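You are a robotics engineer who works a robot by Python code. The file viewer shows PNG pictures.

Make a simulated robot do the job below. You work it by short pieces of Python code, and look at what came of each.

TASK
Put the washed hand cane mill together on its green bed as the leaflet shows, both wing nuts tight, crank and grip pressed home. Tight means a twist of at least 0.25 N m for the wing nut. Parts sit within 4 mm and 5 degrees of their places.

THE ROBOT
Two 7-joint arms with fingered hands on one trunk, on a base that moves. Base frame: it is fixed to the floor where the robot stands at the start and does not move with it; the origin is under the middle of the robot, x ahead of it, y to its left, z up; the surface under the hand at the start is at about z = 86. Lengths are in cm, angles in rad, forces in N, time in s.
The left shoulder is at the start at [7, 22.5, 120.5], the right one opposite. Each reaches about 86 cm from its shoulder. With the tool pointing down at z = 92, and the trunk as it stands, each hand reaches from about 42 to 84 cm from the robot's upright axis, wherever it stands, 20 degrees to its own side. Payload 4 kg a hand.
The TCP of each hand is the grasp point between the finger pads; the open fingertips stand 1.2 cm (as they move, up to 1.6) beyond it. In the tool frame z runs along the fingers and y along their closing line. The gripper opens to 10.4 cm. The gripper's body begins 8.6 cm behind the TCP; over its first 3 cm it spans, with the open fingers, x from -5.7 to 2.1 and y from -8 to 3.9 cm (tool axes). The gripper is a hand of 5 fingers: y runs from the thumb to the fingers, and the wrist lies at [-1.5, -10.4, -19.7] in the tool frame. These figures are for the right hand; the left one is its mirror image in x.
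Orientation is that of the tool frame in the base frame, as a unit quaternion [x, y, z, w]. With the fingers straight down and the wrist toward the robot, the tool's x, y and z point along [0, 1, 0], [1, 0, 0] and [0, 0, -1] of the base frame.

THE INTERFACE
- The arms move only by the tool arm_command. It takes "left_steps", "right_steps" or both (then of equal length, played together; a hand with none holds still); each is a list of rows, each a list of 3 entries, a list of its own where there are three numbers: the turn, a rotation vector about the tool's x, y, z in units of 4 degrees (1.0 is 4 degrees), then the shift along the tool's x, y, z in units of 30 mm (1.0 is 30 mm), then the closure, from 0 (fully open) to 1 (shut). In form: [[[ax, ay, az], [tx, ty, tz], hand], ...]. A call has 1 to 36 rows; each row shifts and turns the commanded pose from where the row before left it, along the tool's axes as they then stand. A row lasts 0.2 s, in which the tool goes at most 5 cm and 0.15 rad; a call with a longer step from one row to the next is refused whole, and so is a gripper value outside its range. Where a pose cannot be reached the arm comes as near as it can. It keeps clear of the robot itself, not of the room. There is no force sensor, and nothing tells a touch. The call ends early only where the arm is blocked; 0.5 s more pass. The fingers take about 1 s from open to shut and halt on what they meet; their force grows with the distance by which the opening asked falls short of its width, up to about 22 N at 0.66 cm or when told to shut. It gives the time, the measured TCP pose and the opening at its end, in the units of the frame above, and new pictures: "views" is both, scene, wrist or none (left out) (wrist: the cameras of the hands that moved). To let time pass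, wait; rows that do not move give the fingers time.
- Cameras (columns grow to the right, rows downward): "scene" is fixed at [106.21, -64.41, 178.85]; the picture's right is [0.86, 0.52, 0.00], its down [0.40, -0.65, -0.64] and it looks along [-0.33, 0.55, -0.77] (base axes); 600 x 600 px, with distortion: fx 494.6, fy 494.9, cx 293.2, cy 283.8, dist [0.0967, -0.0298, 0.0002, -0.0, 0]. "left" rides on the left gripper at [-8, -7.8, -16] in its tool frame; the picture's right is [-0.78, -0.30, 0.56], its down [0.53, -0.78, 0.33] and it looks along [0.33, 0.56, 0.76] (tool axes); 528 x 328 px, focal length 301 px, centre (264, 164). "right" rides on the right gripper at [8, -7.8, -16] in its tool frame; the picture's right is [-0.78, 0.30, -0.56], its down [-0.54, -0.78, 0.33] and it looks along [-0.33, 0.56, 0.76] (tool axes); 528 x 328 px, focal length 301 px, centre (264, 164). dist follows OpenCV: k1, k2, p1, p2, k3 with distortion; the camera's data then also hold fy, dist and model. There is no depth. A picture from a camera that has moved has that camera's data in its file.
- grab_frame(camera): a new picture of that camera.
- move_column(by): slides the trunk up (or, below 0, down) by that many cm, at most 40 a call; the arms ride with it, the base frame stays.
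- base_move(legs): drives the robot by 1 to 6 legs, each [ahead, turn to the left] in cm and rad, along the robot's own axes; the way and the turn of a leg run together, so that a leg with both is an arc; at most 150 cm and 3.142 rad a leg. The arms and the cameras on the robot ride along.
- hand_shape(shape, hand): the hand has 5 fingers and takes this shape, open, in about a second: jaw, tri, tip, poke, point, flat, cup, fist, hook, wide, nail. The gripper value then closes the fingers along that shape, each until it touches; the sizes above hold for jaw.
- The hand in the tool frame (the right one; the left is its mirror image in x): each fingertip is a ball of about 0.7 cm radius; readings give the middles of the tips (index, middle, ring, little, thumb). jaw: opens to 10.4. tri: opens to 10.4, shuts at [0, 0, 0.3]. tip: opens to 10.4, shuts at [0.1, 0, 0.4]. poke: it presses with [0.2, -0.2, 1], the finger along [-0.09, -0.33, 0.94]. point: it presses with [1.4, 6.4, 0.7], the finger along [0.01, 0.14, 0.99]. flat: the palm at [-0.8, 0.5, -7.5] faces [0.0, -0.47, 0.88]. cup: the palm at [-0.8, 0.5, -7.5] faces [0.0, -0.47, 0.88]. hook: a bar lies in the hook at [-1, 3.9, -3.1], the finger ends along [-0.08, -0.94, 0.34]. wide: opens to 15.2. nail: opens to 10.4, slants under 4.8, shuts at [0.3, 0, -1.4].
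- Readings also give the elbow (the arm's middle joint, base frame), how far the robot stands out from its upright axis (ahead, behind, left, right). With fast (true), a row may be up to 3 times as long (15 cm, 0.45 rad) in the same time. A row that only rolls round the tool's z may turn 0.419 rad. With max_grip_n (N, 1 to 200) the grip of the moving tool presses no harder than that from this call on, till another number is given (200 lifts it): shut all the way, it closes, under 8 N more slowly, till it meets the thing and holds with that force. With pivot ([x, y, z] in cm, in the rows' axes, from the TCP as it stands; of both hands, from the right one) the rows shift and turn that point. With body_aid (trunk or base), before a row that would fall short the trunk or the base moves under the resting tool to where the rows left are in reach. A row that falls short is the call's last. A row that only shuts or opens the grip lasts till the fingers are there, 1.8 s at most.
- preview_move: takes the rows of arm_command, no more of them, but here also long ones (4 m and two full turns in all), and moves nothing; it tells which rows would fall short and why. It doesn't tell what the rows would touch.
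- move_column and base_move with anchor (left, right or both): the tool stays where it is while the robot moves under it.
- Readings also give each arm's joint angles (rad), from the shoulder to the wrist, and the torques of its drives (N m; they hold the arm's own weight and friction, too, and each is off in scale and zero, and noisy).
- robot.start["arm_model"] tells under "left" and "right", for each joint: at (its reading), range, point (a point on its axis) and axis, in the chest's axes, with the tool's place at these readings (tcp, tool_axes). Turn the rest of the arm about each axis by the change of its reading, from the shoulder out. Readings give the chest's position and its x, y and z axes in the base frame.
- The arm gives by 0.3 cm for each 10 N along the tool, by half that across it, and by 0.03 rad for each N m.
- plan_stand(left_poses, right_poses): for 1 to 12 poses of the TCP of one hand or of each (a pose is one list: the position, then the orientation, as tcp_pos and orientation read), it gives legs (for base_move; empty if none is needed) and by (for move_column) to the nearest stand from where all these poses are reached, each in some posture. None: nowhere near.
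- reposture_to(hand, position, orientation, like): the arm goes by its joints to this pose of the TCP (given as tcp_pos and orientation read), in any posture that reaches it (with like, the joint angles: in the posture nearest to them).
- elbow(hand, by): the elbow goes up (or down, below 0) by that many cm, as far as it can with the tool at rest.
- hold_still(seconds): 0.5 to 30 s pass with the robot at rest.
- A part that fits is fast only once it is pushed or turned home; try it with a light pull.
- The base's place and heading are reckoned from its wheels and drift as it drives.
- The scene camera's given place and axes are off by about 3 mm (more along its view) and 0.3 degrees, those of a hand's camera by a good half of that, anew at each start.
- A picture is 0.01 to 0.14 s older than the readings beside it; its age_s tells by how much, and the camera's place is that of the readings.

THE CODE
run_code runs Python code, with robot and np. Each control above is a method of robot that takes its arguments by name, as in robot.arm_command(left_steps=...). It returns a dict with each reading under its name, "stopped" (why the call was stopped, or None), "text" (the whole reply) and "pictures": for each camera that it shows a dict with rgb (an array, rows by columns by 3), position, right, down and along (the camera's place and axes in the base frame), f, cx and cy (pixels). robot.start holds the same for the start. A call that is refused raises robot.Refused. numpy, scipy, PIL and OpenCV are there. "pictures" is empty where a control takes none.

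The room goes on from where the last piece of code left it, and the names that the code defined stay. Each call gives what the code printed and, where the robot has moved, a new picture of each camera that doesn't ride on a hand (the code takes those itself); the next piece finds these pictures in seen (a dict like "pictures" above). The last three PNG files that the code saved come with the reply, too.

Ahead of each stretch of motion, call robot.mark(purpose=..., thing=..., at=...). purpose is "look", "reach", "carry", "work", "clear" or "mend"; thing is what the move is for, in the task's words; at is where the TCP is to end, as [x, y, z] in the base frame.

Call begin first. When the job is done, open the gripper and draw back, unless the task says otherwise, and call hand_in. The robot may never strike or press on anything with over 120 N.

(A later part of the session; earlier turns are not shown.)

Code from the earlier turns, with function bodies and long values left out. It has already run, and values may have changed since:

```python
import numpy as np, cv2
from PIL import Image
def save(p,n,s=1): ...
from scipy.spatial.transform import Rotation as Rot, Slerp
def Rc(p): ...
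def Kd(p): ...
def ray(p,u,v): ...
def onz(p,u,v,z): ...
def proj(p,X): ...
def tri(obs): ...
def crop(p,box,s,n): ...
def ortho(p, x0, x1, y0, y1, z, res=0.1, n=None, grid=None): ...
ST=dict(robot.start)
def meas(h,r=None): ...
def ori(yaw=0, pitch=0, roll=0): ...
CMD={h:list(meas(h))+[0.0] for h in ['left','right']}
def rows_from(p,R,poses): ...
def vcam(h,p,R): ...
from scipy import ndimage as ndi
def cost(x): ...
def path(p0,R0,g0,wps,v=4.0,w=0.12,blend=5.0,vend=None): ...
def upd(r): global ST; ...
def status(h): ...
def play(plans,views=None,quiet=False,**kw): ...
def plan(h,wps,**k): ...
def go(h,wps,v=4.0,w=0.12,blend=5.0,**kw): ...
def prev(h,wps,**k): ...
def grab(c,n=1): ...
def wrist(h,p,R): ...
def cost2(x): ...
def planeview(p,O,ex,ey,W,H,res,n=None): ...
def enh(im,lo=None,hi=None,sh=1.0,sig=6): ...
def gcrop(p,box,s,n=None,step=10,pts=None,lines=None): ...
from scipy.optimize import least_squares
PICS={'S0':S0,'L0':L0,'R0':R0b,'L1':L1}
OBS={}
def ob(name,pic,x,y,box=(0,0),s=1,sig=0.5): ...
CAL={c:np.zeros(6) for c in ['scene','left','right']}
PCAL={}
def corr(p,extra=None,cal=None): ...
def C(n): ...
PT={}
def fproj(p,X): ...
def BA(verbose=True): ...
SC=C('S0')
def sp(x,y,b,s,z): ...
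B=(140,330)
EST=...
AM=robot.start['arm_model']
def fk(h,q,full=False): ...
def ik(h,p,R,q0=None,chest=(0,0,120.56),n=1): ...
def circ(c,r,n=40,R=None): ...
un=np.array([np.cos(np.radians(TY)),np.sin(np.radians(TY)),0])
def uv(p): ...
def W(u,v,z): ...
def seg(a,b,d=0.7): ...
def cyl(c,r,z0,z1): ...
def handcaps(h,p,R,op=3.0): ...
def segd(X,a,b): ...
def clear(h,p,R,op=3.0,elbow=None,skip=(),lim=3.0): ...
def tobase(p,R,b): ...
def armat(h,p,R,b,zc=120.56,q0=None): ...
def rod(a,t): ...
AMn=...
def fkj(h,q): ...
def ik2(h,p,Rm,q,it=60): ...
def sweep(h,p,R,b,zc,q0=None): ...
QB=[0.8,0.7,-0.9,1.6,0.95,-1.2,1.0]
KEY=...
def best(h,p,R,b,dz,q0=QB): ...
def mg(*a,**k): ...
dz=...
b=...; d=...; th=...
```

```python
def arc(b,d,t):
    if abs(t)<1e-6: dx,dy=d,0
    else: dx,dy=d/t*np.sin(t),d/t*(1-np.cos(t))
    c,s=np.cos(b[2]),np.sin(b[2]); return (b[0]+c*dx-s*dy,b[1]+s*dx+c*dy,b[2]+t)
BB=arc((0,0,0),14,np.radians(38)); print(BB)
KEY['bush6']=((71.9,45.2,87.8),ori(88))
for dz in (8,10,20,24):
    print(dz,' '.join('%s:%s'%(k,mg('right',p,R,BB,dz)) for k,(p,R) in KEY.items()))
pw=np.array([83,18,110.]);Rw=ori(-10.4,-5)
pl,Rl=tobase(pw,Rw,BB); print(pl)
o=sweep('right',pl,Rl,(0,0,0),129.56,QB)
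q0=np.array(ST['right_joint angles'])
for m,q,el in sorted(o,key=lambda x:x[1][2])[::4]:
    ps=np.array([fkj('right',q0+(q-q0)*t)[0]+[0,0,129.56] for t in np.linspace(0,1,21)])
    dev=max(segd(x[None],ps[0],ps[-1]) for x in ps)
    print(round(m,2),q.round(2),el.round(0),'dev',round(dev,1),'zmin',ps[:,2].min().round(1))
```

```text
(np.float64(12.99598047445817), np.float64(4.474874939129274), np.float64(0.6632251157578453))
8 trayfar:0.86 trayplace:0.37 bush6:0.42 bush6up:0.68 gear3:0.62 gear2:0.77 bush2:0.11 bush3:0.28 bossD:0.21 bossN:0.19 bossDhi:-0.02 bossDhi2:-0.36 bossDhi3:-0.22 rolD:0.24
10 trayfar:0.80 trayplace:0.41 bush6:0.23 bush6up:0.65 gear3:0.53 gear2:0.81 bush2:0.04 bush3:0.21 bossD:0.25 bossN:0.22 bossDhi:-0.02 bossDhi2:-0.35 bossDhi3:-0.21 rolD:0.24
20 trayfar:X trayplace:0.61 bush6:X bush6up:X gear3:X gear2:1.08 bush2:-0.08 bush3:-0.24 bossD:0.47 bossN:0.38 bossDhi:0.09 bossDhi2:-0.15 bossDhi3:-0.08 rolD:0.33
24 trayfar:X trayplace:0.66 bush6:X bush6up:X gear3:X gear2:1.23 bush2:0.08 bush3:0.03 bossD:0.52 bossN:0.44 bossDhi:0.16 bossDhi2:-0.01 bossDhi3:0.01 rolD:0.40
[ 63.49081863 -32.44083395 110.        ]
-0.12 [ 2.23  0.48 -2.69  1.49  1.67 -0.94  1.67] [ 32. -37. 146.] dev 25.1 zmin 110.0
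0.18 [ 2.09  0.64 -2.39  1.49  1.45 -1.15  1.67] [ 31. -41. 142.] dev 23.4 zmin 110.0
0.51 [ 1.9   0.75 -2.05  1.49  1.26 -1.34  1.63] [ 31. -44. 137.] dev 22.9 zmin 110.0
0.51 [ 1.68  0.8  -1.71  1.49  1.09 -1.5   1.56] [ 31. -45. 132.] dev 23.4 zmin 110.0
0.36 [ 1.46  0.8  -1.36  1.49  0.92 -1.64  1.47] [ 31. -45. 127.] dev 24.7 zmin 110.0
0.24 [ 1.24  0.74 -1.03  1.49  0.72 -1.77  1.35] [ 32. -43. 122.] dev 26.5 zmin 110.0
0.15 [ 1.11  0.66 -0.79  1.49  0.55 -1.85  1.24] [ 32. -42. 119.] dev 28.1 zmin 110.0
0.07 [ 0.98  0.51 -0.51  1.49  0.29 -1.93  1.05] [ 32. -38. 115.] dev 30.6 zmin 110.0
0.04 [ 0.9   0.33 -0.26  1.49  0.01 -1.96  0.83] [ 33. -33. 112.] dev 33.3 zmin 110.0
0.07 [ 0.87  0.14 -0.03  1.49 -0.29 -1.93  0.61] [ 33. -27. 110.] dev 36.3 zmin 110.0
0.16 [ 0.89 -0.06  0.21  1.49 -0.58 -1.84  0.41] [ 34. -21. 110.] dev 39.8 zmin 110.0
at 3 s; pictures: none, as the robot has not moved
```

```python
def sync(hs=('left','right')):
    for h in hs:
        p,R=meas(h); CMD[h]=[p,R,CMD[h][2]]
robot.mark(purpose='reach',thing='juice tray',at=[85.6,21.8,87])
r=robot.move_column(by=9); upd(r); sync(); print(r['stopped'],r['chest position'],r['right_tcp_pos'],r['left_tcp_pos'])
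try:
    r=robot.reposture_to(hand='right',position=[63.5,-32.4,113],orientation=[float(x) for x in Rl.as_quat()],like=[1.68,0.8,-1.71,1.49,1.09,-1.5,1.56]); upd(r); sync(); print(r['text'])
except robot.Refused as ex: print('refused',ex)
```

```text
None [-0.07, 0.08, 129.35] [57.81, -13.59, 126.37] [39.3, 47.36, 124.73]
clock: 10.3
left_tcp_pos: [39.22, 47.38, 124.94]
left_orientation: [0.54, 0.821, 0.107, 0.15]
left_grip_width: 10.35
left_shape: jaw
left_fingertips: [[-0.59, 5.8, 0.32], [1.07, 5.97, 0.36], [2.75, 5.96, 0.04], [4.33, 5.68, -1.92], [-0.08, -5.86, 0.16]]
left_joint angles: [1.23, 2.117, -0.965, 2.344, 1.251, -0.873, 0.97]
left_joint torques: [-0.62, 4.78, 5.77, -1.87, -0.57, 0.62, 0.04]
left_elbow: [-7.62, 51.52, 135.74]
right_tcp_pos: [63.58, -32.35, 112.88]
right_orientation: [0.933, 0.357, -0.013, -0.04]
right_grip_width: 10.21
right_shape: tri
right_fingertips: [[0.94, 5.89, 0.3], [-0.91, 5.83, 0.35], [-2.47, -0.73, -5.47], [-3.62, -0.83, -6.1], [0.03, -5.93, 0.27]]
right_joint angles: [1.724, 0.801, -1.682, 1.485, 1.117, -1.546, 1.525]
right_joint torques: [15.58, -0.1, 7.04, -0.78, -0.78, 0.18, -0.05]
right_elbow: [31.17, -44.79, 133.13]
trunk travel left (down, up): [-79.0, 15.0]
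robot x, y, heading: [-0.04, -0.2, 0.002]
stands out: [69.1, 27.0, 58.6, 51.9]
chest position: [0.13, -0.05, 129.49]
chest axes: [[1.0, 0.0, -0.0002], [0.0, 1.0, 0.0], [0.0002, 0.0, 1.0]]
at 10 s; pictures: scene
```

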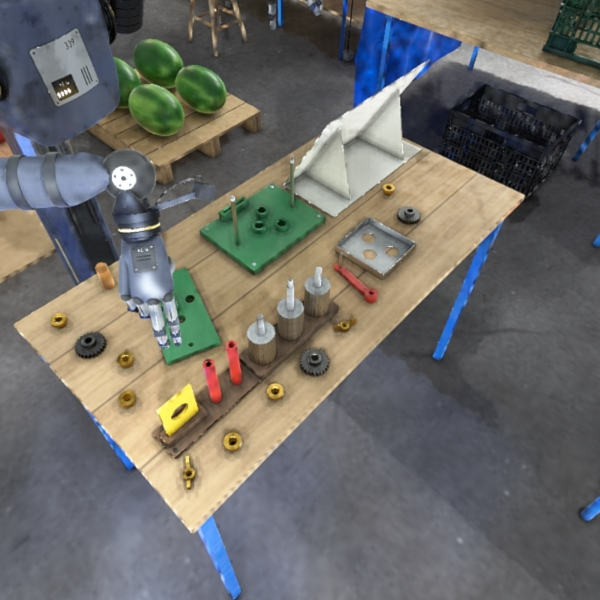

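```python
def shot(name,c,n=3):
    p=grab(c,n); p['cam']=c
    if c!='scene': p['tcp']=meas(c); p['tips']=np.array(ST[c+'_fingertips'])
    PICS[name]=p; return p
R1=shot('R1','right'); S1=shot('S1','scene',8)
gcrop(corr(R1),(0,0,528,328),2.7,'a.png',step=20,pts=np.array([EST[k] for k in ['bush4','bush5','nut1','sp2t','yelL','yelR','bush3','gear2']]+[PT['sp1t'],PT['rolBt']]))
gcrop(corr(S1),(195,150,335,280),9,'b.png');
```

```text
at 10 s; pictures: a.png, b.png
```

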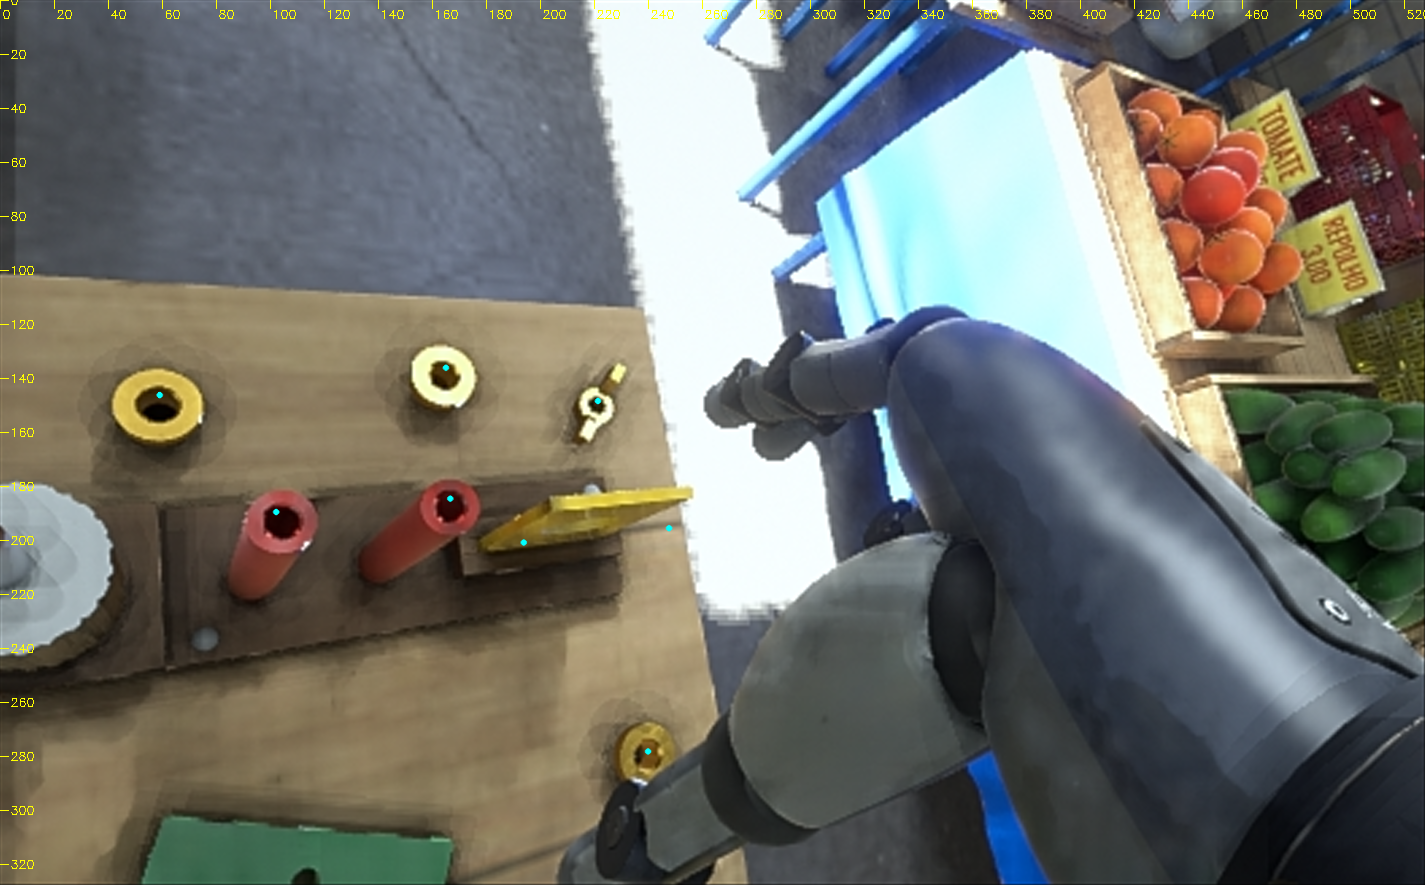

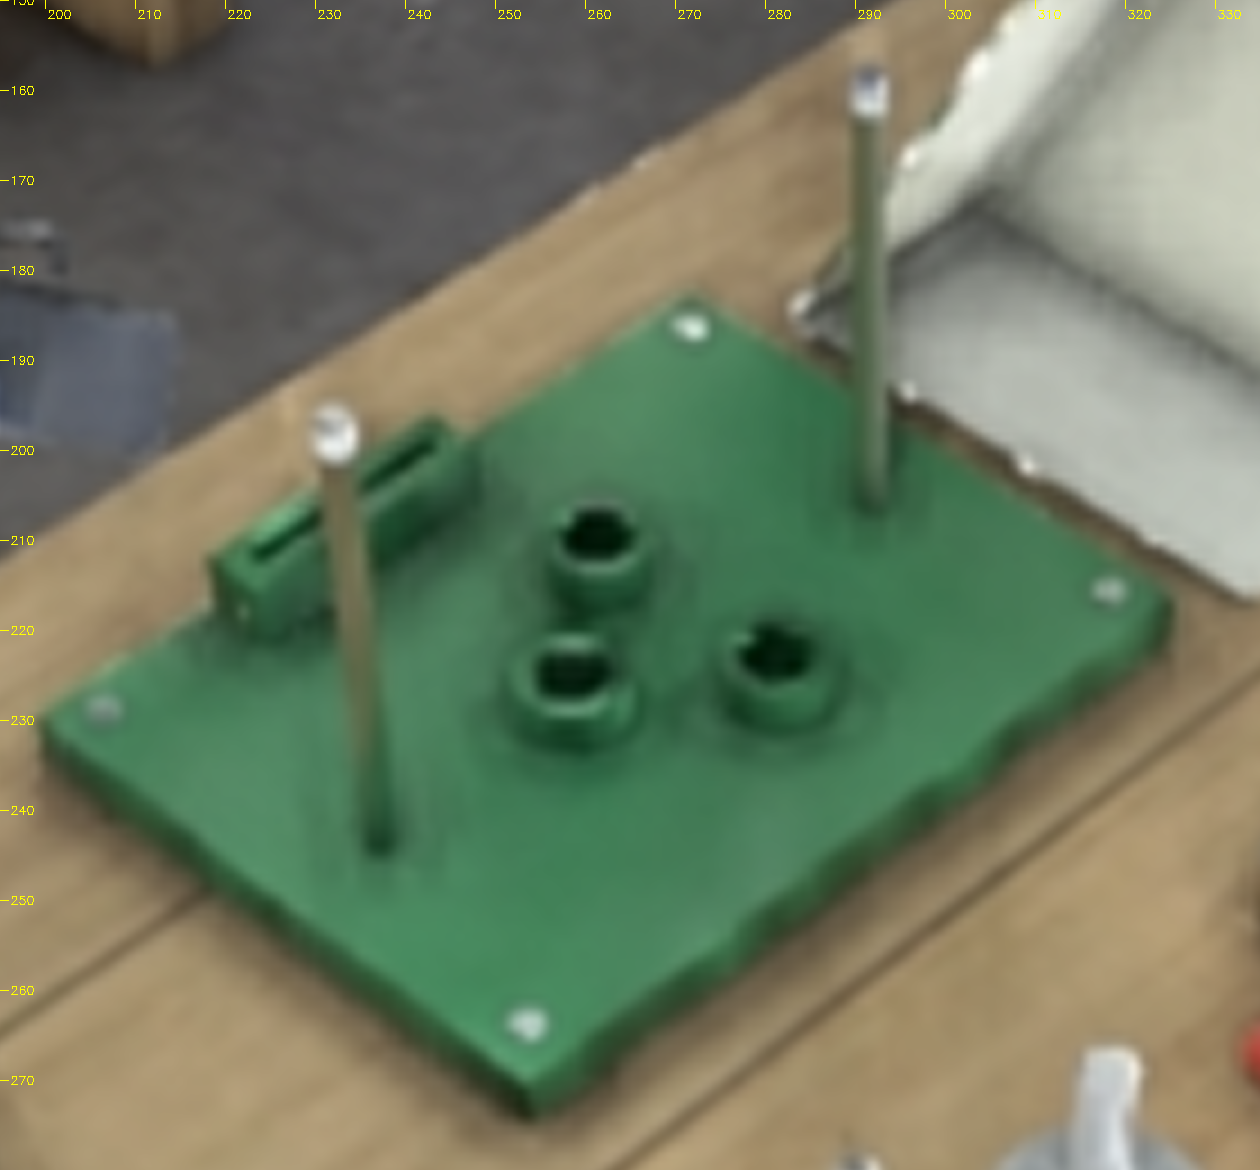

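```python
def sample(img,uvs):
    return np.stack([ndi.map_coordinates(img[...,k].astype(float),[uvs[...,1],uvs[...,0]],order=3,mode='nearest',prefilter=True) for k in range(3)],-1)
def fitcircle(p,c,r,srch=0.35,arcs=None,fixr=False,n=48,it=3,R=None,wt=None):
    """horizontal circle at c[2]; arcs: list of (a0,a1) deg in world; returns centre, r, rms, edge points"""
    c=np.array(c,float); a=np.linspace(0,2*np.pi,n,endpoint=False)
    if arcs: a=np.concatenate([np.radians(np.linspace(a0,a1,max(3,int(n*abs(a1-a0)/360)))) for a0,a1 in arcs])
    D=np.c_[np.cos(a),np.sin(a),0*a]
    uv0=fproj(p,c)[0]; x0=int(max(0,uv0[0]-130));y0=int(max(0,uv0[1]-130)); img=p['rgb'][y0:y0+260,x0:x0+260]
    for k in range(it):
        t=np.linspace(-srch,srch,41); X=c+D[:,None]*(r+t)[None,:,None]
        uvs=fproj(p,X.reshape(-1,3)).reshape(len(a),-1,2)-[x0,y0]
        col=sample(img,uvs); col=np.sqrt(np.maximum(col,0)*255) if wt=='sqrt' else col
        g=np.linalg.norm(ndi.gaussian_filter1d(col,1.5,axis=1,order=1),axis=-1)*np.exp(-0.5*(t/srch)**2)
        j=g[:,1:-1].argmax(1)+1; ii=np.arange(len(a)); den=g[ii,j-1]-2*g[ii,j]+g[ii,j+1]
        dj=np.clip(0.5*(g[ii,j-1]-g[ii,j+1])/np.where(np.abs(den)<1e-9,-1e-9,den),-1,1)
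        E=c+D*(r+t[j]+dj*(t[1]-t[0]))[:,None]; w=np.minimum(1,g[ii,j]/np.median(g[ii,j]))
        f=lambda x:w*(np.linalg.norm(E[:,:2]-x[:2],axis=1)-(r if fixr else x[2]))
        s=least_squares(f,[c[0],c[1],r],loss='cauchy',f_scale=0.03); c=np.array([s.x[0],s.x[1],c[2]]); r=r if fixr else s.x[2]; srch=max(srch*0.7,0.15)
    return c,r,float(np.median(np.abs(s.fun))),E
def tiles(ims,n,cols=4):
    h=max(i.shape[0] for i in ims);w=max(i.shape[1] for i in ims); rows=-(-len(ims)//cols); T=np.zeros((rows*h,min(cols,len(ims))*w,3),np.uint8)
    for k,i in enumerate(ims): T[k//cols*h:k//cols*h+i.shape[0],k%cols*w:k%cols*w+i.shape[1]]=i
    Image.fromarray(T).save(n)
def around(p,X,half,size=340,**k):
    X=np.array(X,float); u,v=fproj(p,X)[0]; hp=int(np.ceil(half*p['f']/((X-p['position'])@p['along'])))
    return gcrop(p,(int(u)-hp,int(v)-hp,int(u)+hp,int(v)+hp),size/(2*hp),**{'step':None,**k})
TL=[]
def obc(name,pic,c,r,sig=0.3,add=True,**k):
    p=C(pic); c2,r2,rms,E=fitcircle(p,c,r,**k); u,v=fproj(p,c2)[0]
    if add: ob(name,pic,u,v,sig=sig)
    im=around(p,c2,r2*1.7,lines=[circ(c2,r2)],pts=c2[None]); cv2.putText(im,name+' '+pic,(4,16),0,0.55,(255,255,0),1); TL.append(im)
    print(name,pic,c2.round(2),'r %.2f rms %.3f'%(r2,rms)); return c2,r2
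def flush(n='t.png',cols=4):
    tiles(TL,n,cols); TL.clear()
R1c=C('R1')
obc('bush5','R1',onz(R1c,158/2.7,406/2.7,87.9),1.7); obc('bush4','R1',onz(R1c,443/2.7,376/2.7,87.9),1.7)
obc('sp1t','R1',onz(R1c,283/2.7,521/2.7,99.9),0.95,srch=0.2); obc('sp2t','R1',onz(R1c,450/2.7,507/2.7,99.9),0.95,srch=0.2)
for k in ['bush1','bush2','bush3','bush4','bush5','bush6']: obc(k,'S0',EST[k],1.7,srch=0.25)
for k in 'ADB': obc('rol'+k,'S0',PT['rol'+k],2.75); obc('rol'+k,'R0',PT['rol'+k],2.75)
flush()
```

```text
bush5 R1 [ 78.13 -25.17  87.9 ] r 1.66 rms 0.007
bush4 R1 [ 76.86 -37.87  87.9 ] r 1.68 rms 0.011
sp1t R1 [ 69.72 -26.68  99.9 ] r 1.05 rms 0.008
sp2t R1 [ 68.56 -32.05  99.9 ] r 1.05 rms 0.009
bush1 S0 [ 27.89 -35.01  87.9 ] r 1.68 rms 0.010
bush2 S0 [ 47.52 -35.08  87.9 ] r 1.69 rms 0.011
bush3 S0 [ 54.14 -41.55  87.9 ] r 1.67 rms 0.011
bush4 S0 [ 77.2  -38.05  87.9 ] r 1.67 rms 0.014
bush5 S0 [ 78.53 -25.29  87.9 ] r 1.67 rms 0.010
bush6 S0 [71.89 45.2  87.9 ] r 1.66 rms 0.005
rolA S0 [75.24 -2.6  95.85] r 2.78 rms 0.009
rolA R0 [75.33 -2.67 95.85] r 2.78 rms 0.010
rolD S0 [ 73.39 -10.91  95.81] r 2.80 rms 0.006
rolD R0 [ 73.57 -11.03  95.81] r 2.80 rms 0.012
rolB S0 [ 71.57 -19.3   95.88] r 2.80 rms 0.010
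rolB R0 [ 71.74 -19.36  95.88] r 2.81 rms 0.015
at 10 s; pictures: t.png
```

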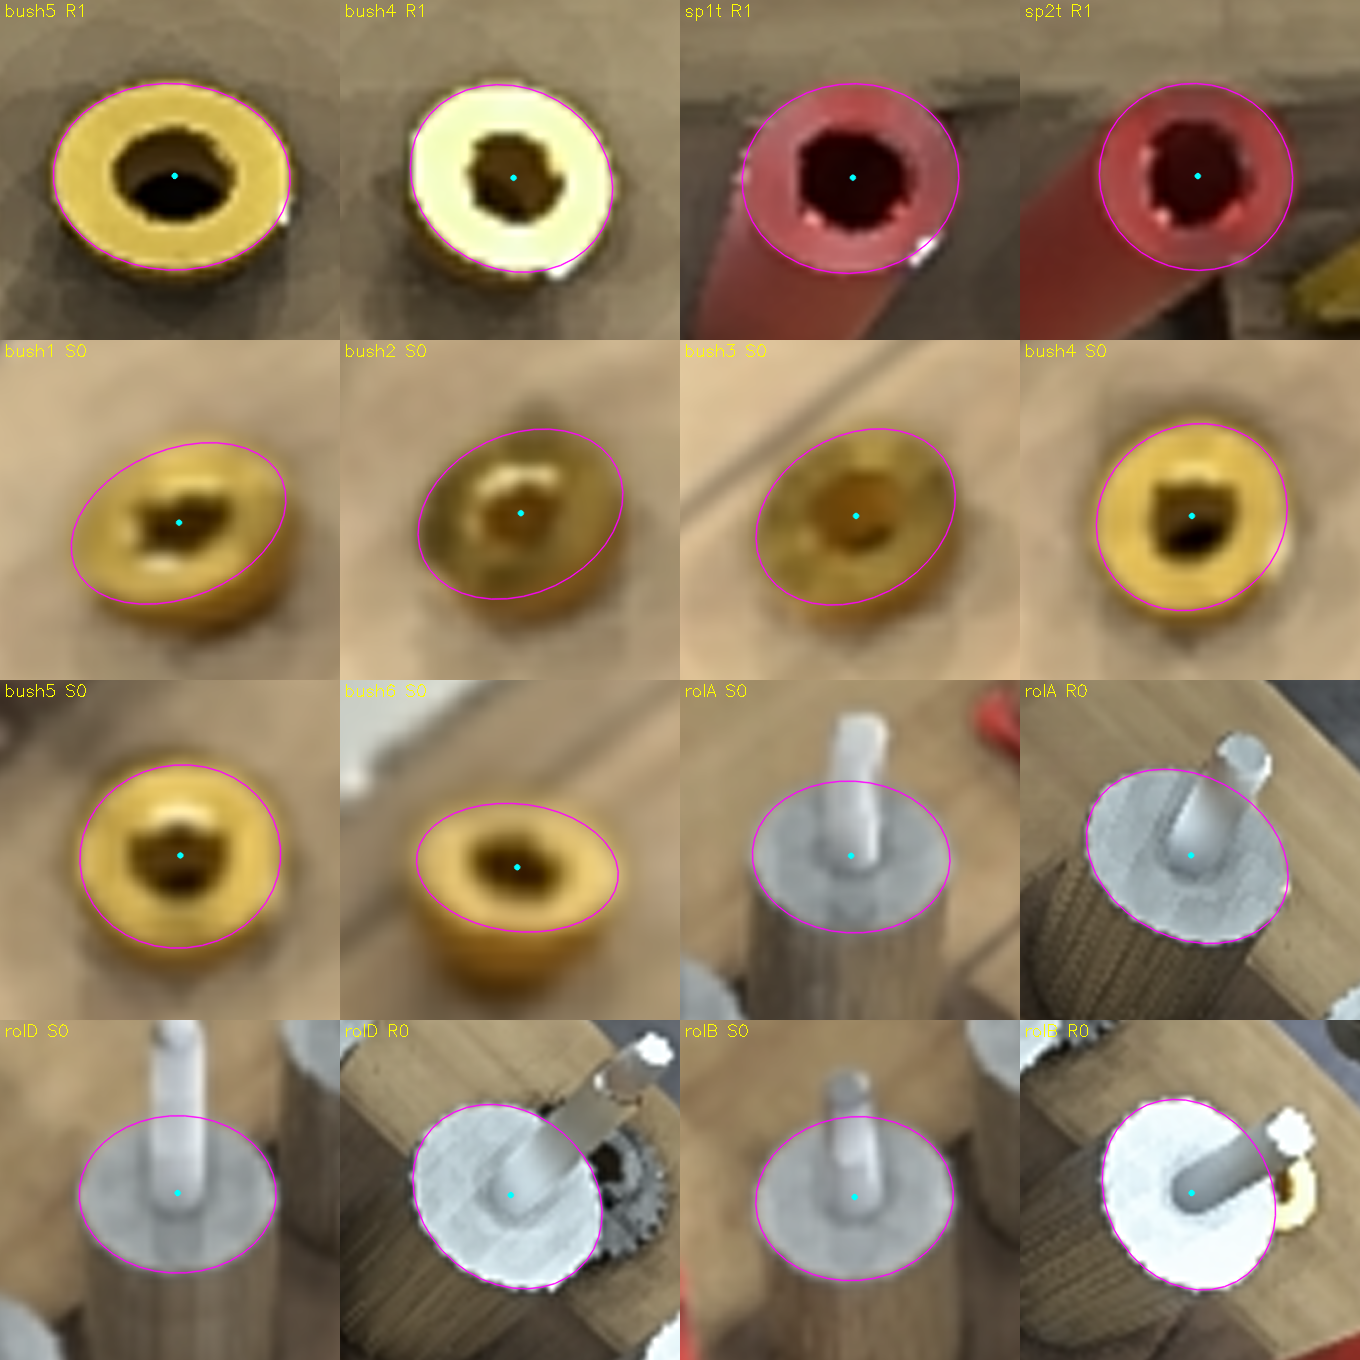

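```python
STN={'A':dict(c=np.zeros(3),x=np.zeros(3))}; CUR='A'
for k in PICS: PICS[k]['stn']='A'
def stnT(s,x=None):
    x=STN[s]['x'] if x is None else x; Q=Rot.from_euler('z',x[2],degrees=True); c=STN[s]['c']
    return Q, c-Q.apply(c)+[x[0],x[1],0]
def corr(p,extra=None,cal=None,sx=None):
    x=(cal or CAL)[p['cam']].copy()
    if extra is not None: x=x+extra
    M=Rc(p); U,_,Vt=np.linalg.svd(M); M=U@Vt
    pos=np.array(p['position'])+M.T@x[:3]; M=Rot.from_rotvec(np.radians(x[3:])).as_matrix()@M
    if p['cam']!='scene':
        Q,t=stnT(p['stn'],None if sx is None else sx.get(p['stn'])); pos=Q.apply(pos)+t; M=M@Q.as_matrix().T
    q=dict(p); q.update(position=pos,right=M[0],down=M[1],along=M[2]); return q
def shot(name,c,n=3):
    p=grab(c,n); p['cam']=c; p['stn']=CUR
    if c!='scene': p['tcp']=meas(c); p['cmd']=tuple(CMD[c]); p['tips']=np.array(ST[c+'_fingertips'])
    PICS[name]=p; return C(name)
SAMEZ=[]; SAMEXY=[]
from scipy.sparse import lil_matrix
def BA(verbose=True,only=None):
    names=[n for n in OBS if len(OBS[n])>=2]; idx={n:i for i,n in enumerate(names)}
    used=sorted({k for n in names for k in OBS[n]}); hp=[k for k in used if PICS[k]['cam']!='scene']; ss=[s for s in STN if s!='A']
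    X0=np.array([PT[n] if n in PT else tri([(C(k),o[0],o[1]) for k,o in OBS[n].items()])[0] for n in names])
    cams=['scene','left','right']
    sg={'scene':np.array([.3,.3,.5,.3,.3,.3]),'left':np.array([.17,.17,.25,.18,.18,.18]),'right':np.array([.17,.17,.25,.18,.18,.18])}
    spp=np.array([.06,.06,.06,.07,.07,.07]); o1=18+6*len(hp); o2=o1+3*len(ss)
    by={k:(np.array([i for i,n in enumerate(names) if k in OBS[n]]),np.array([OBS[n][k] for n in names if k in OBS[n]])) for k in used}
    def un_(x): return {c:x[6*i:6*i+6] for i,c in enumerate(cams)},{k:x[18+6*i:24+6*i] for i,k in enumerate(hp)},{s:x[o1+3*i:o1+3*i+3] for i,s in enumerate(ss)},x[o2:].reshape(-1,3)
    def res(x,rep=False):
        cal,pe,sx,X=un_(x)
        out=[cal[c]/sg[c] for c in cams]+[pe[k]/spp for k in hp]+[sx[s]/1.0 for s in ss]
        for grp in SAMEZ:
            z=X[[idx[n] for n in grp if n in idx],2]
            if len(z)>1: out.append((z-z.mean())/0.03)
        for a,b_ in SAMEXY:
            if a in idx and b_ in idx: out.append((X[idx[a],:2]-X[idx[b_],:2])/0.04)
        for k in used:
            q=corr(PICS[k],pe.get(k),cal,sx); ii,o=by[k]; d=fproj(q,X[ii])-o[:,:2]; out.append((d/o[:,2:3]).ravel())
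            if rep:
                for i,dd,oo in zip(ii,d,o):
                    if np.linalg.norm(dd)>2.5*oo[2]: print('  big',k,names[i],dd.round(1))
        return np.concatenate(out)
    x0=np.concatenate([CAL[c] for c in cams]+[PCAL.get(k,np.zeros(6)) for k in hp]+[STN[s]['x'] for s in ss]+[X0.ravel()])
    r=least_squares(res,x0,loss='soft_l1',f_scale=2,max_nfev=15); x=r.x; res(x,True)
    cal,pe,sx,X=un_(x); CAL.update(cal); PCAL.update(pe)
    for s in ss: STN[s]['x']=sx[s]
    for n,XX in zip(names,X): PT[n]=XX
    print('cost',round(r.cost,1),'n',len(r.fun)-len(x),{c:CAL[c].round(2).tolist() for c in cams},{s:STN[s]['x'].round(2).tolist() for s in ss})
    if verbose:
        for n in names:
            if only is None or any(n.startswith(o) for o in only): print(' ',n,PT[n].round(2),len(OBS[n]))
for k in ['trH_far','trH_near','trH_drv']:
    obc(k,'L0',PT[k],1.8,srch=0.25); obc(k,'S0',PT[k],1.8,srch=0.25)
for k in ['bossF','bossD','bossN']:
    obc(k,'L0',PT[k],1.65,srch=0.2)
obc('sp1t','S0',PT['sp1t'],1.05,srch=0.2);obc('sp2t','S0',EST['sp2t'],1.05,srch=0.2);obc('sp1t','R0',PT['sp1t'],1.05,srch=0.2)
flush()
ob('nut1','R1',596,406,(0,0),2.7,0.6); ob('nut1','S0',340,1002,B,7,0.5)
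ob('bush3','R1',646,754,(0,0),2.7,0.8)
ob('rackscr','R1',204,639,(0,0),2.7,0.6); ob('rackscr','R0',1019,949,(0,20),4.5,0.6)
ob('yelL','R1',552,500,(0,0),2.7,1.2);ob('yelL','S0',343,375,B,7,1.0);ob('yelR','R1',691,493,(0,0),2.7,1.2);ob('yelR','S0',113,562,B,7,1.0)
ob('tblFR','R1',642,309,(0,0),2.7,1.0);ob('tblFR','S0',192,531.5,sig=1.5)
SAMEZ[:]=[['trH_far','trH_near','trH_drv'],['bossF','bossD','bossN'],['rolA','rolB','rolD'],['sp1t','sp2t'],['bush%d'%i for i in range(1,7)],['scrFL','scrFR','scrNL','scrNR'],['rodL','rodR']]
SAMEXY[:]=[('rodL','rodLb')]
BA()
```

```text
trH_far L0 [82.39 24.69 85.76] r 1.80 rms 0.008
trH_far S0 [82.43 24.64 85.76] r 1.79 rms 0.020
trH_near L0 [75.1  26.11 85.82] r 1.81 rms 0.012
trH_near S0 [75.02 26.09 85.82] r 1.84 rms 0.010
trH_drv L0 [77.85 20.8  85.83] r 1.81 rms 0.010
trH_drv S0 [77.89 20.8  85.83] r 1.80 rms 0.013
bossF L0 [54.34 16.08 89.13] r 1.72 rms 0.007
bossD L0 [49.71 12.25 89.06] r 1.72 rms 0.009
bossN L0 [47.09 17.65 89.16] r 1.72 rms 0.007
sp1t S0 [ 70.04 -26.74  99.88] r 1.06 rms 0.012
sp2t S0 [ 68.88 -32.17  99.9 ] r 1.05 rms 0.006
sp1t R0 [ 70.06 -26.61  99.88] r 1.05 rms 0.008
cost 10.4 n 58 {'scene': [-0.11, 0.12, 0.67, 0.12, -0.16, 0.12], 'left': [0.01, 0.16, -0.09, 0.2, -0.06, 0.07], 'right': [-0.04, -0.17, -0.26, 0.09, -0.05, -0.26]} {}
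  trH_far [82.18 24.72 85.95] 2
  trH_near [74.88 26.14 85.97] 2
  trH_drv [77.68 20.86 85.96] 2
  trC_fl [86.71 28.92 87.77] 2
  trC_fr [84.13 14.86 87.45] 2
  trC_nr [69.44 17.37 87.77] 2
  trC_nl [72.2  31.52 87.73] 2
  crank_hub [83.95  8.19 87.78] 3
  crank_pin [73.57 12.3  91.75] 3
  bossF [54.2  16.11 89.24] 2
  bossD [49.58 12.29 89.24] 2
  bossN [46.95 17.67 89.24] 2
  scrFL [60.48 24.79 87.93] 2
  rodL [ 52.21  24.5  103.13] 2
  rodLb [52.21 24.51 87.86] 2
  scrFR [55.39  1.24 87.93] 2
  rolA [75.09 -2.55 96.02] 3
  rolAt [ 75.11  -2.52 101.16] 2
  rolD [ 73.29 -10.86  96.03] 2
  rolDt [ 73.32 -10.84 104.91] 2
  rolB [ 71.48 -19.17  96.03] 2
  rolBt [ 71.54 -19.16 101.22] 2
  sp1t [ 69.88 -26.5   99.83] 3
  bush5 [ 78.33 -24.99  87.82] 2
  bush4 [ 77.01 -37.73  87.82] 2
  sp2t [ 68.7  -31.9   99.82] 2
  bush3 [ 54.05 -41.24  87.82] 2
  nut1 [ 73.49 -46.29  86.89] 2
  rackscr [ 67.83 -23.95  86.58] 2
  yelL [ 67.84 -36.35  98.57] 2
  yelR [ 66.15 -43.08  98.28] 2
  tblFR [ 79.5  -53.15  85.18] 2
at 10 s; pictures: t.png
```

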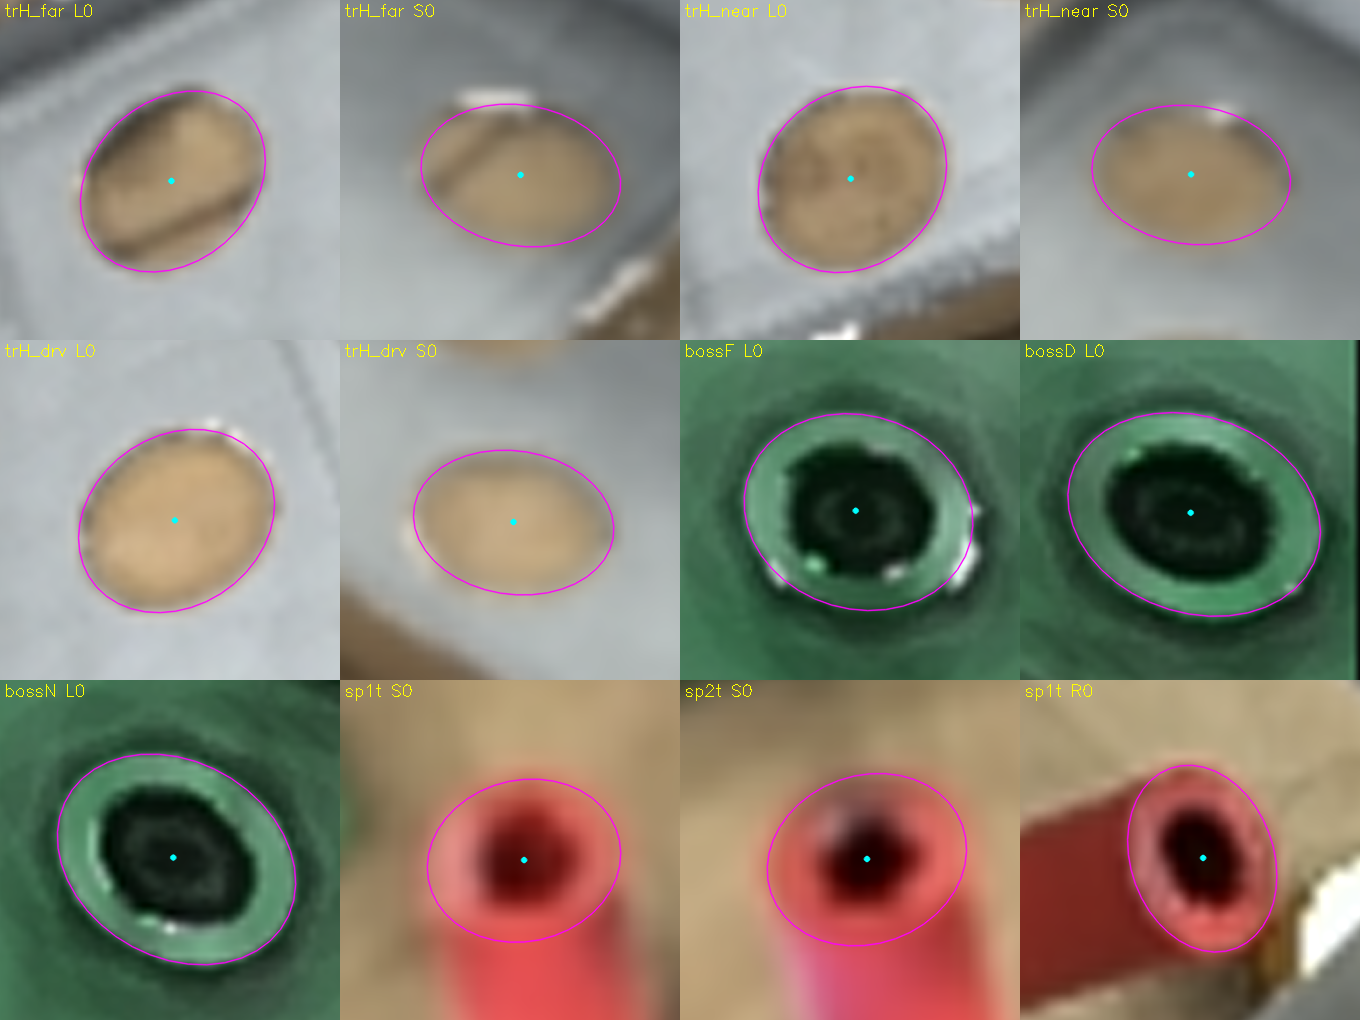

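```python
robot.mark(purpose='reach',thing='juice tray',at=[85.4,21.9,87])
r=robot.base_move(legs=[[14,float(np.radians(38))]]); upd(r); sync(); print(r['text'])
CUR='B'; STN['B']=dict(c=np.array([*ST['robot x, y, heading'][:2],0.]),x=np.zeros(3))
R2=shot('R2','right'); S2=shot('S2','scene',4)
gcrop(R2,(0,0,528,328),2.7,'a.png',step=20,pts=np.array([PT[k] for k in PT if (PT[k]-R2['position'])@R2['along']>5]));
```

```text
clock: 12.7
left_tcp_pos: [14.97, 65.96, 125.09]
left_orientation: [0.243, 0.952, 0.151, 0.107]
left_grip_width: 10.35
left_shape: jaw
left_fingertips: [[-0.59, 5.8, 0.32], [1.07, 5.97, 0.36], [2.75, 5.96, 0.04], [4.33, 5.68, -1.92], [-0.08, -5.86, 0.16]]
left_joint angles: [1.23, 2.119, -0.965, 2.342, 1.253, -0.871, 0.969]
left_joint torques: [-0.99, 3.98, 5.64, -1.51, -0.65, 0.64, 0.1]
left_elbow: [-24.3, 40.56, 136.0]
right_tcp_pos: [83.16, 17.99, 113.08]
right_orientation: [0.766, 0.641, -0.027, -0.033]
right_grip_width: 10.21
right_shape: tri
right_fingertips: [[0.94, 5.89, 0.3], [-0.91, 5.83, 0.35], [-2.47, -0.73, -5.47], [-3.62, -0.83, -6.1], [0.03, -5.93, 0.27]]
right_joint angles: [1.723, 0.799, -1.681, 1.482, 1.117, -1.55, 1.52]
right_joint torques: [15.82, -0.62, 7.05, -0.96, -0.73, 0.17, 0.01]
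right_elbow: [65.17, -11.5, 132.95]
trunk travel left (down, up): [-79.1, 14.9]
robot x, y, heading: [12.84, 4.1, 0.667]
stands out: [69.0, 27.0, 58.5, 51.9]
chest position: [13.2, 4.45, 129.54]
chest axes: [[0.7883, 0.6152, 0.0006], [-0.6152, 0.7883, 0.0005], [-0.0002, -0.0008, 1.0]]
at 13 s; pictures: scene, a.png
```

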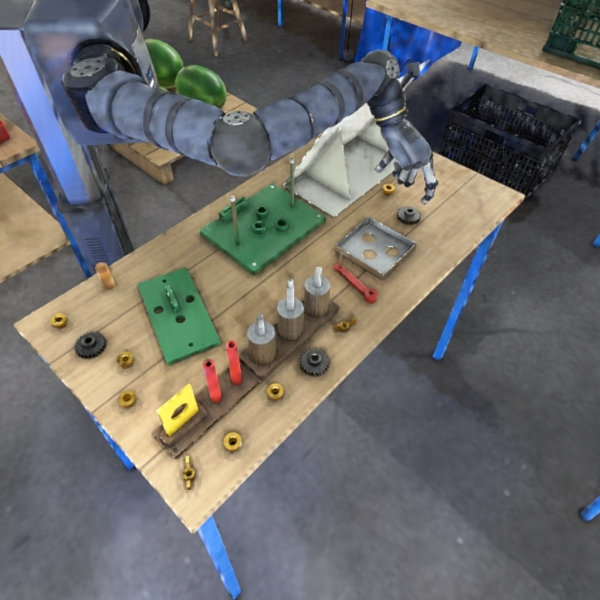

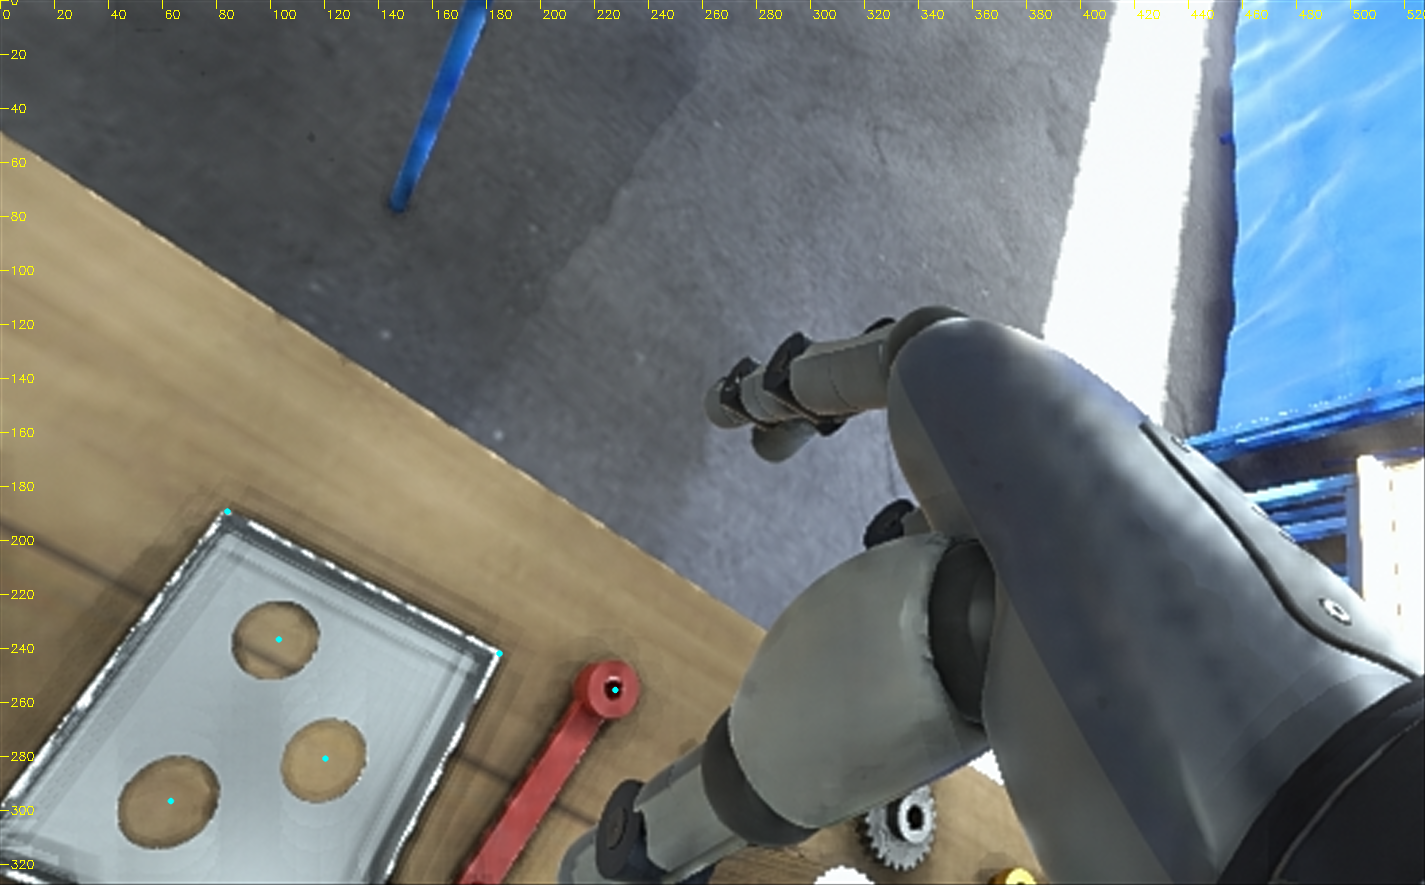

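```python
for k in ['trH_far','trH_near','trH_drv']: obc(k,'R2',PT[k],1.8,srch=0.25)
obc('crank_hub','R2',PT['crank_hub'],1.6,srch=0.25); obc('crank_hub','R0',PT['crank_hub'],1.6,srch=0.25); obc('crank_hub','L0',PT['crank_hub'],1.6,srch=0.25)
flush(cols=3)
ob('gear2','R2',915,817,(0,0),2.7,0.6); ob('gear2','S0',760,918,(230,255),9,0.5)
BA(only=['tr','crank','gear','boss'])
ortho(C('R2'),67,90,5,34,87.85,0.025,'a.png',1);
```

```text
trH_far R2 [82.14 24.81 85.95] r 1.81 rms 0.010
trH_near R2 [74.84 26.17 85.97] r 1.82 rms 0.009
trH_drv R2 [77.62 20.87 85.96] r 1.82 rms 0.013
crank_hub R2 [83.98  8.29 87.78] r 1.51 rms 0.008
crank_hub R0 [83.93  8.16 87.78] r 1.50 rms 0.013
crank_hub L0 [84.01  8.24 87.78] r 1.52 rms 0.009
cost 11.4 n 67 {'scene': [-0.09, 0.09, 0.68, 0.13, -0.15, 0.12], 'left': [0.01, 0.16, -0.08, 0.19, -0.07, 0.04], 'right': [-0.04, -0.15, -0.26, 0.06, -0.05, -0.27]} {'B': [-0.02, 0.13, -0.17]}
  trH_far [82.18 24.74 85.95] 3
  trH_near [74.89 26.13 85.97] 3
  trH_drv [77.66 20.83 85.97] 3
  trC_fl [86.71 28.9  87.77] 2
  trC_fr [84.13 14.85 87.45] 2
  trC_nr [69.43 17.37 87.77] 2
  trC_nl [72.2  31.51 87.73] 2
  crank_hub [83.98  8.21 87.75] 4
  crank_pin [73.56 12.3  91.77] 3
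  bossF [54.2  16.12 89.23] 2
  bossD [49.58 12.3  89.23] 2
  bossN [46.95 17.68 89.23] 2
  gear2 [ 81.43 -14.28  88.18] 2
at 13 s; pictures: t.png, a.png
```

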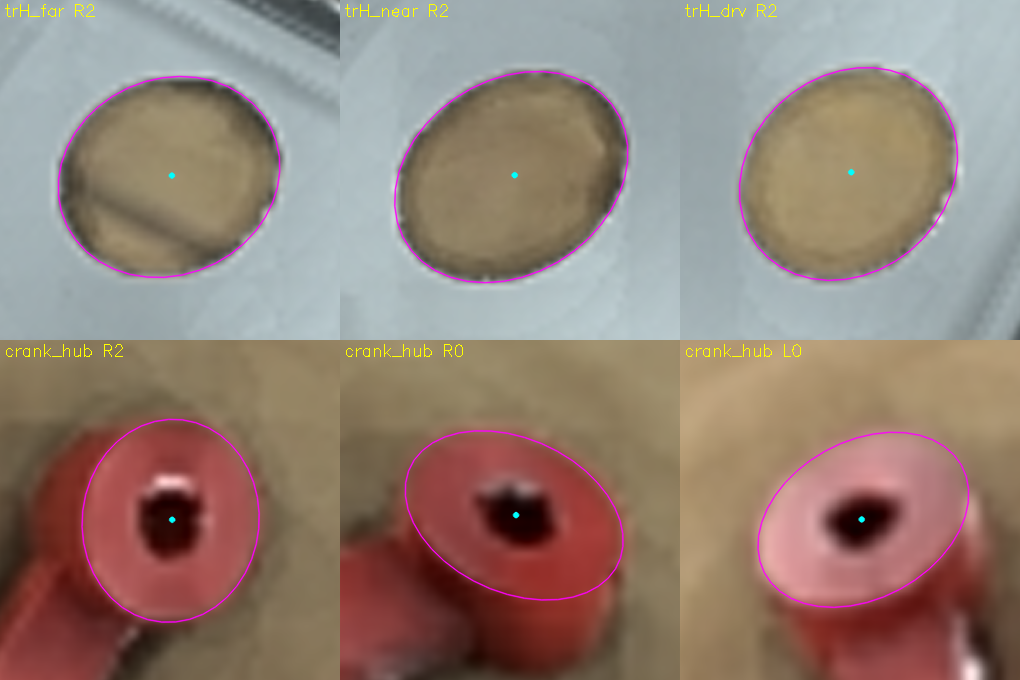

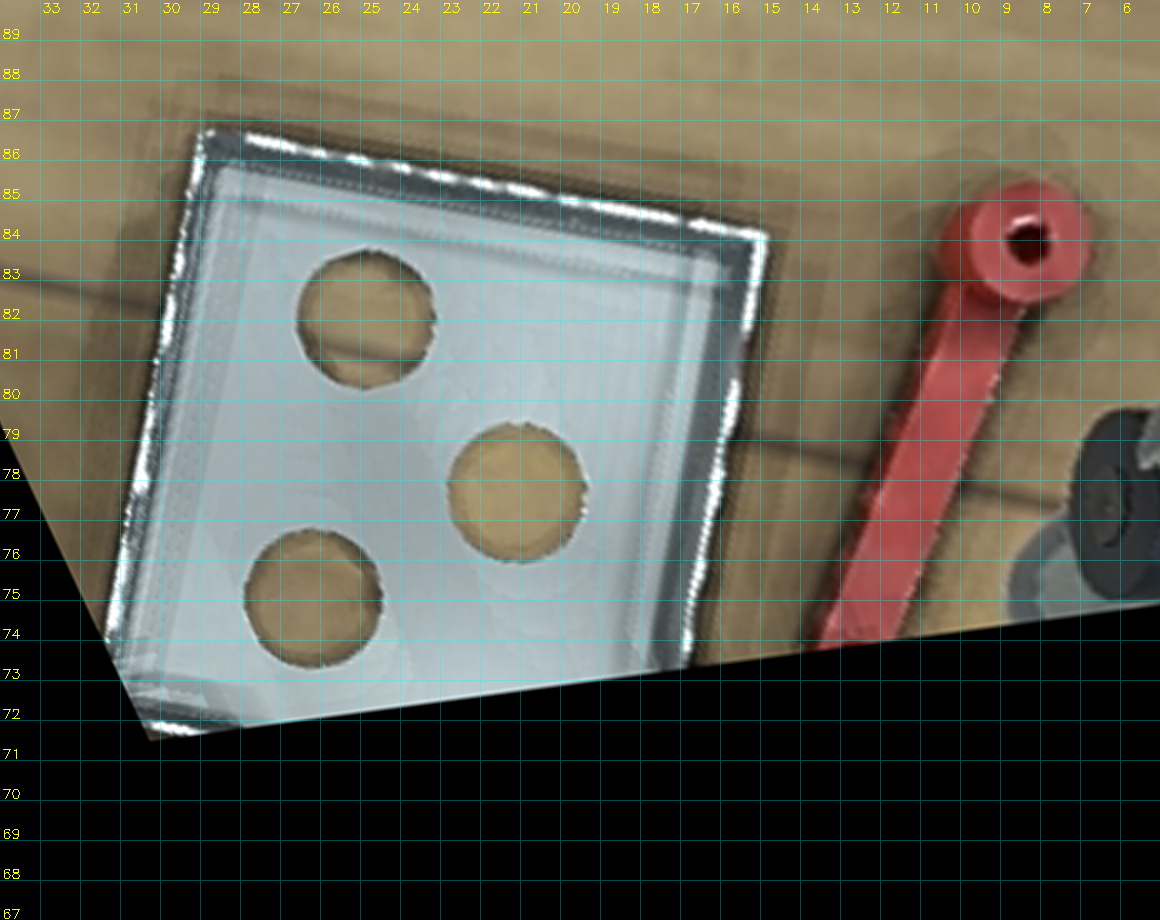

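```python
def w2r(p,R):
    Q,t=stnT(CUR); return Q.inv().apply(np.array(p,float)-t),(Q.inv()*R if R is not None else None)
def r2w(p,R):
    Q,t=stnT(CUR); return Q.apply(p)+t,Q*R
def wm(h='right'): return r2w(*meas(h))
def wc(h='right'): return r2w(*CMD[h][:2])
def plan(h,wps,**k): return path(*CMD[h],[tuple(w2r(w[0],w[1]))+tuple(w[2:]) for w in wps],**k)
def pclear(h,wps,skip=(),lim=2.0,op=3.0,**k):
    worst={}
    for p,R,g in plan(h,wps,**k):
        pw,Rw=r2w(p,R)
        for a,b_,d in clear(h,pw,Rw,op=op,skip=skip,lim=lim):
            if d<worst.get(a,(99,))[0]: worst[a]=(d,b_,pw.round(0).tolist())
    print('clearance',worst); return worst
def tips(h='right'):
    p,R=wm(h); return p+R.apply(np.array(ST[h+'_fingertips']))
Rt=ori(-10.5,-12)
wp=[((85.4,21.9,90.5),Rt,0.8)]
pclear('right',wp)
if prev('right',wp+[((85.4,21.9,87.2),Rt,0.8)]):
    r=go('right',wp); print(ST['right_fingertips'],ST['right_joint angles'],ST['right_elbow'],tips().round(2))
    R3=shot('R3','right'); S3=shot('S3','scene',4)
    gcrop(R3,(0,0,528,328),2.7,'a.png',step=20,pts=np.r_[np.array([PT[k] for k in PT if (PT[k]-R3['position'])@R3['along']>5]),tips()])
    gcrop(S3,(330,150,450,300),7,'b.png',pts=tips())
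```

```text
clearance {}
10 every row is in reach
t=14.9 right tcp [85.45 22.12 90.45] err [ 0.08  0.14 -0.05] rot err [ 0.1 -0.  -0. ] w 2.16
[[0.84, 1.71, 0.43], [-0.82, 1.72, 0.41], [-2.49, -0.66, -5.61], [-3.63, -0.78, -6.19], [-0.07, -1.75, 0.29]] [1.319, 0.539, -1.707, 0.96, 1.082, -1.141, 1.461] [64.17, -3.35, 122.25] [[87.19 22.58 89.68]
 [86.9  20.94 89.69]
 [85.54 19.48 96.07]
 [85.33 18.36 96.66]
 [83.73 22.29 90.53]]
at 15 s; pictures: scene, a.png, b.png
```

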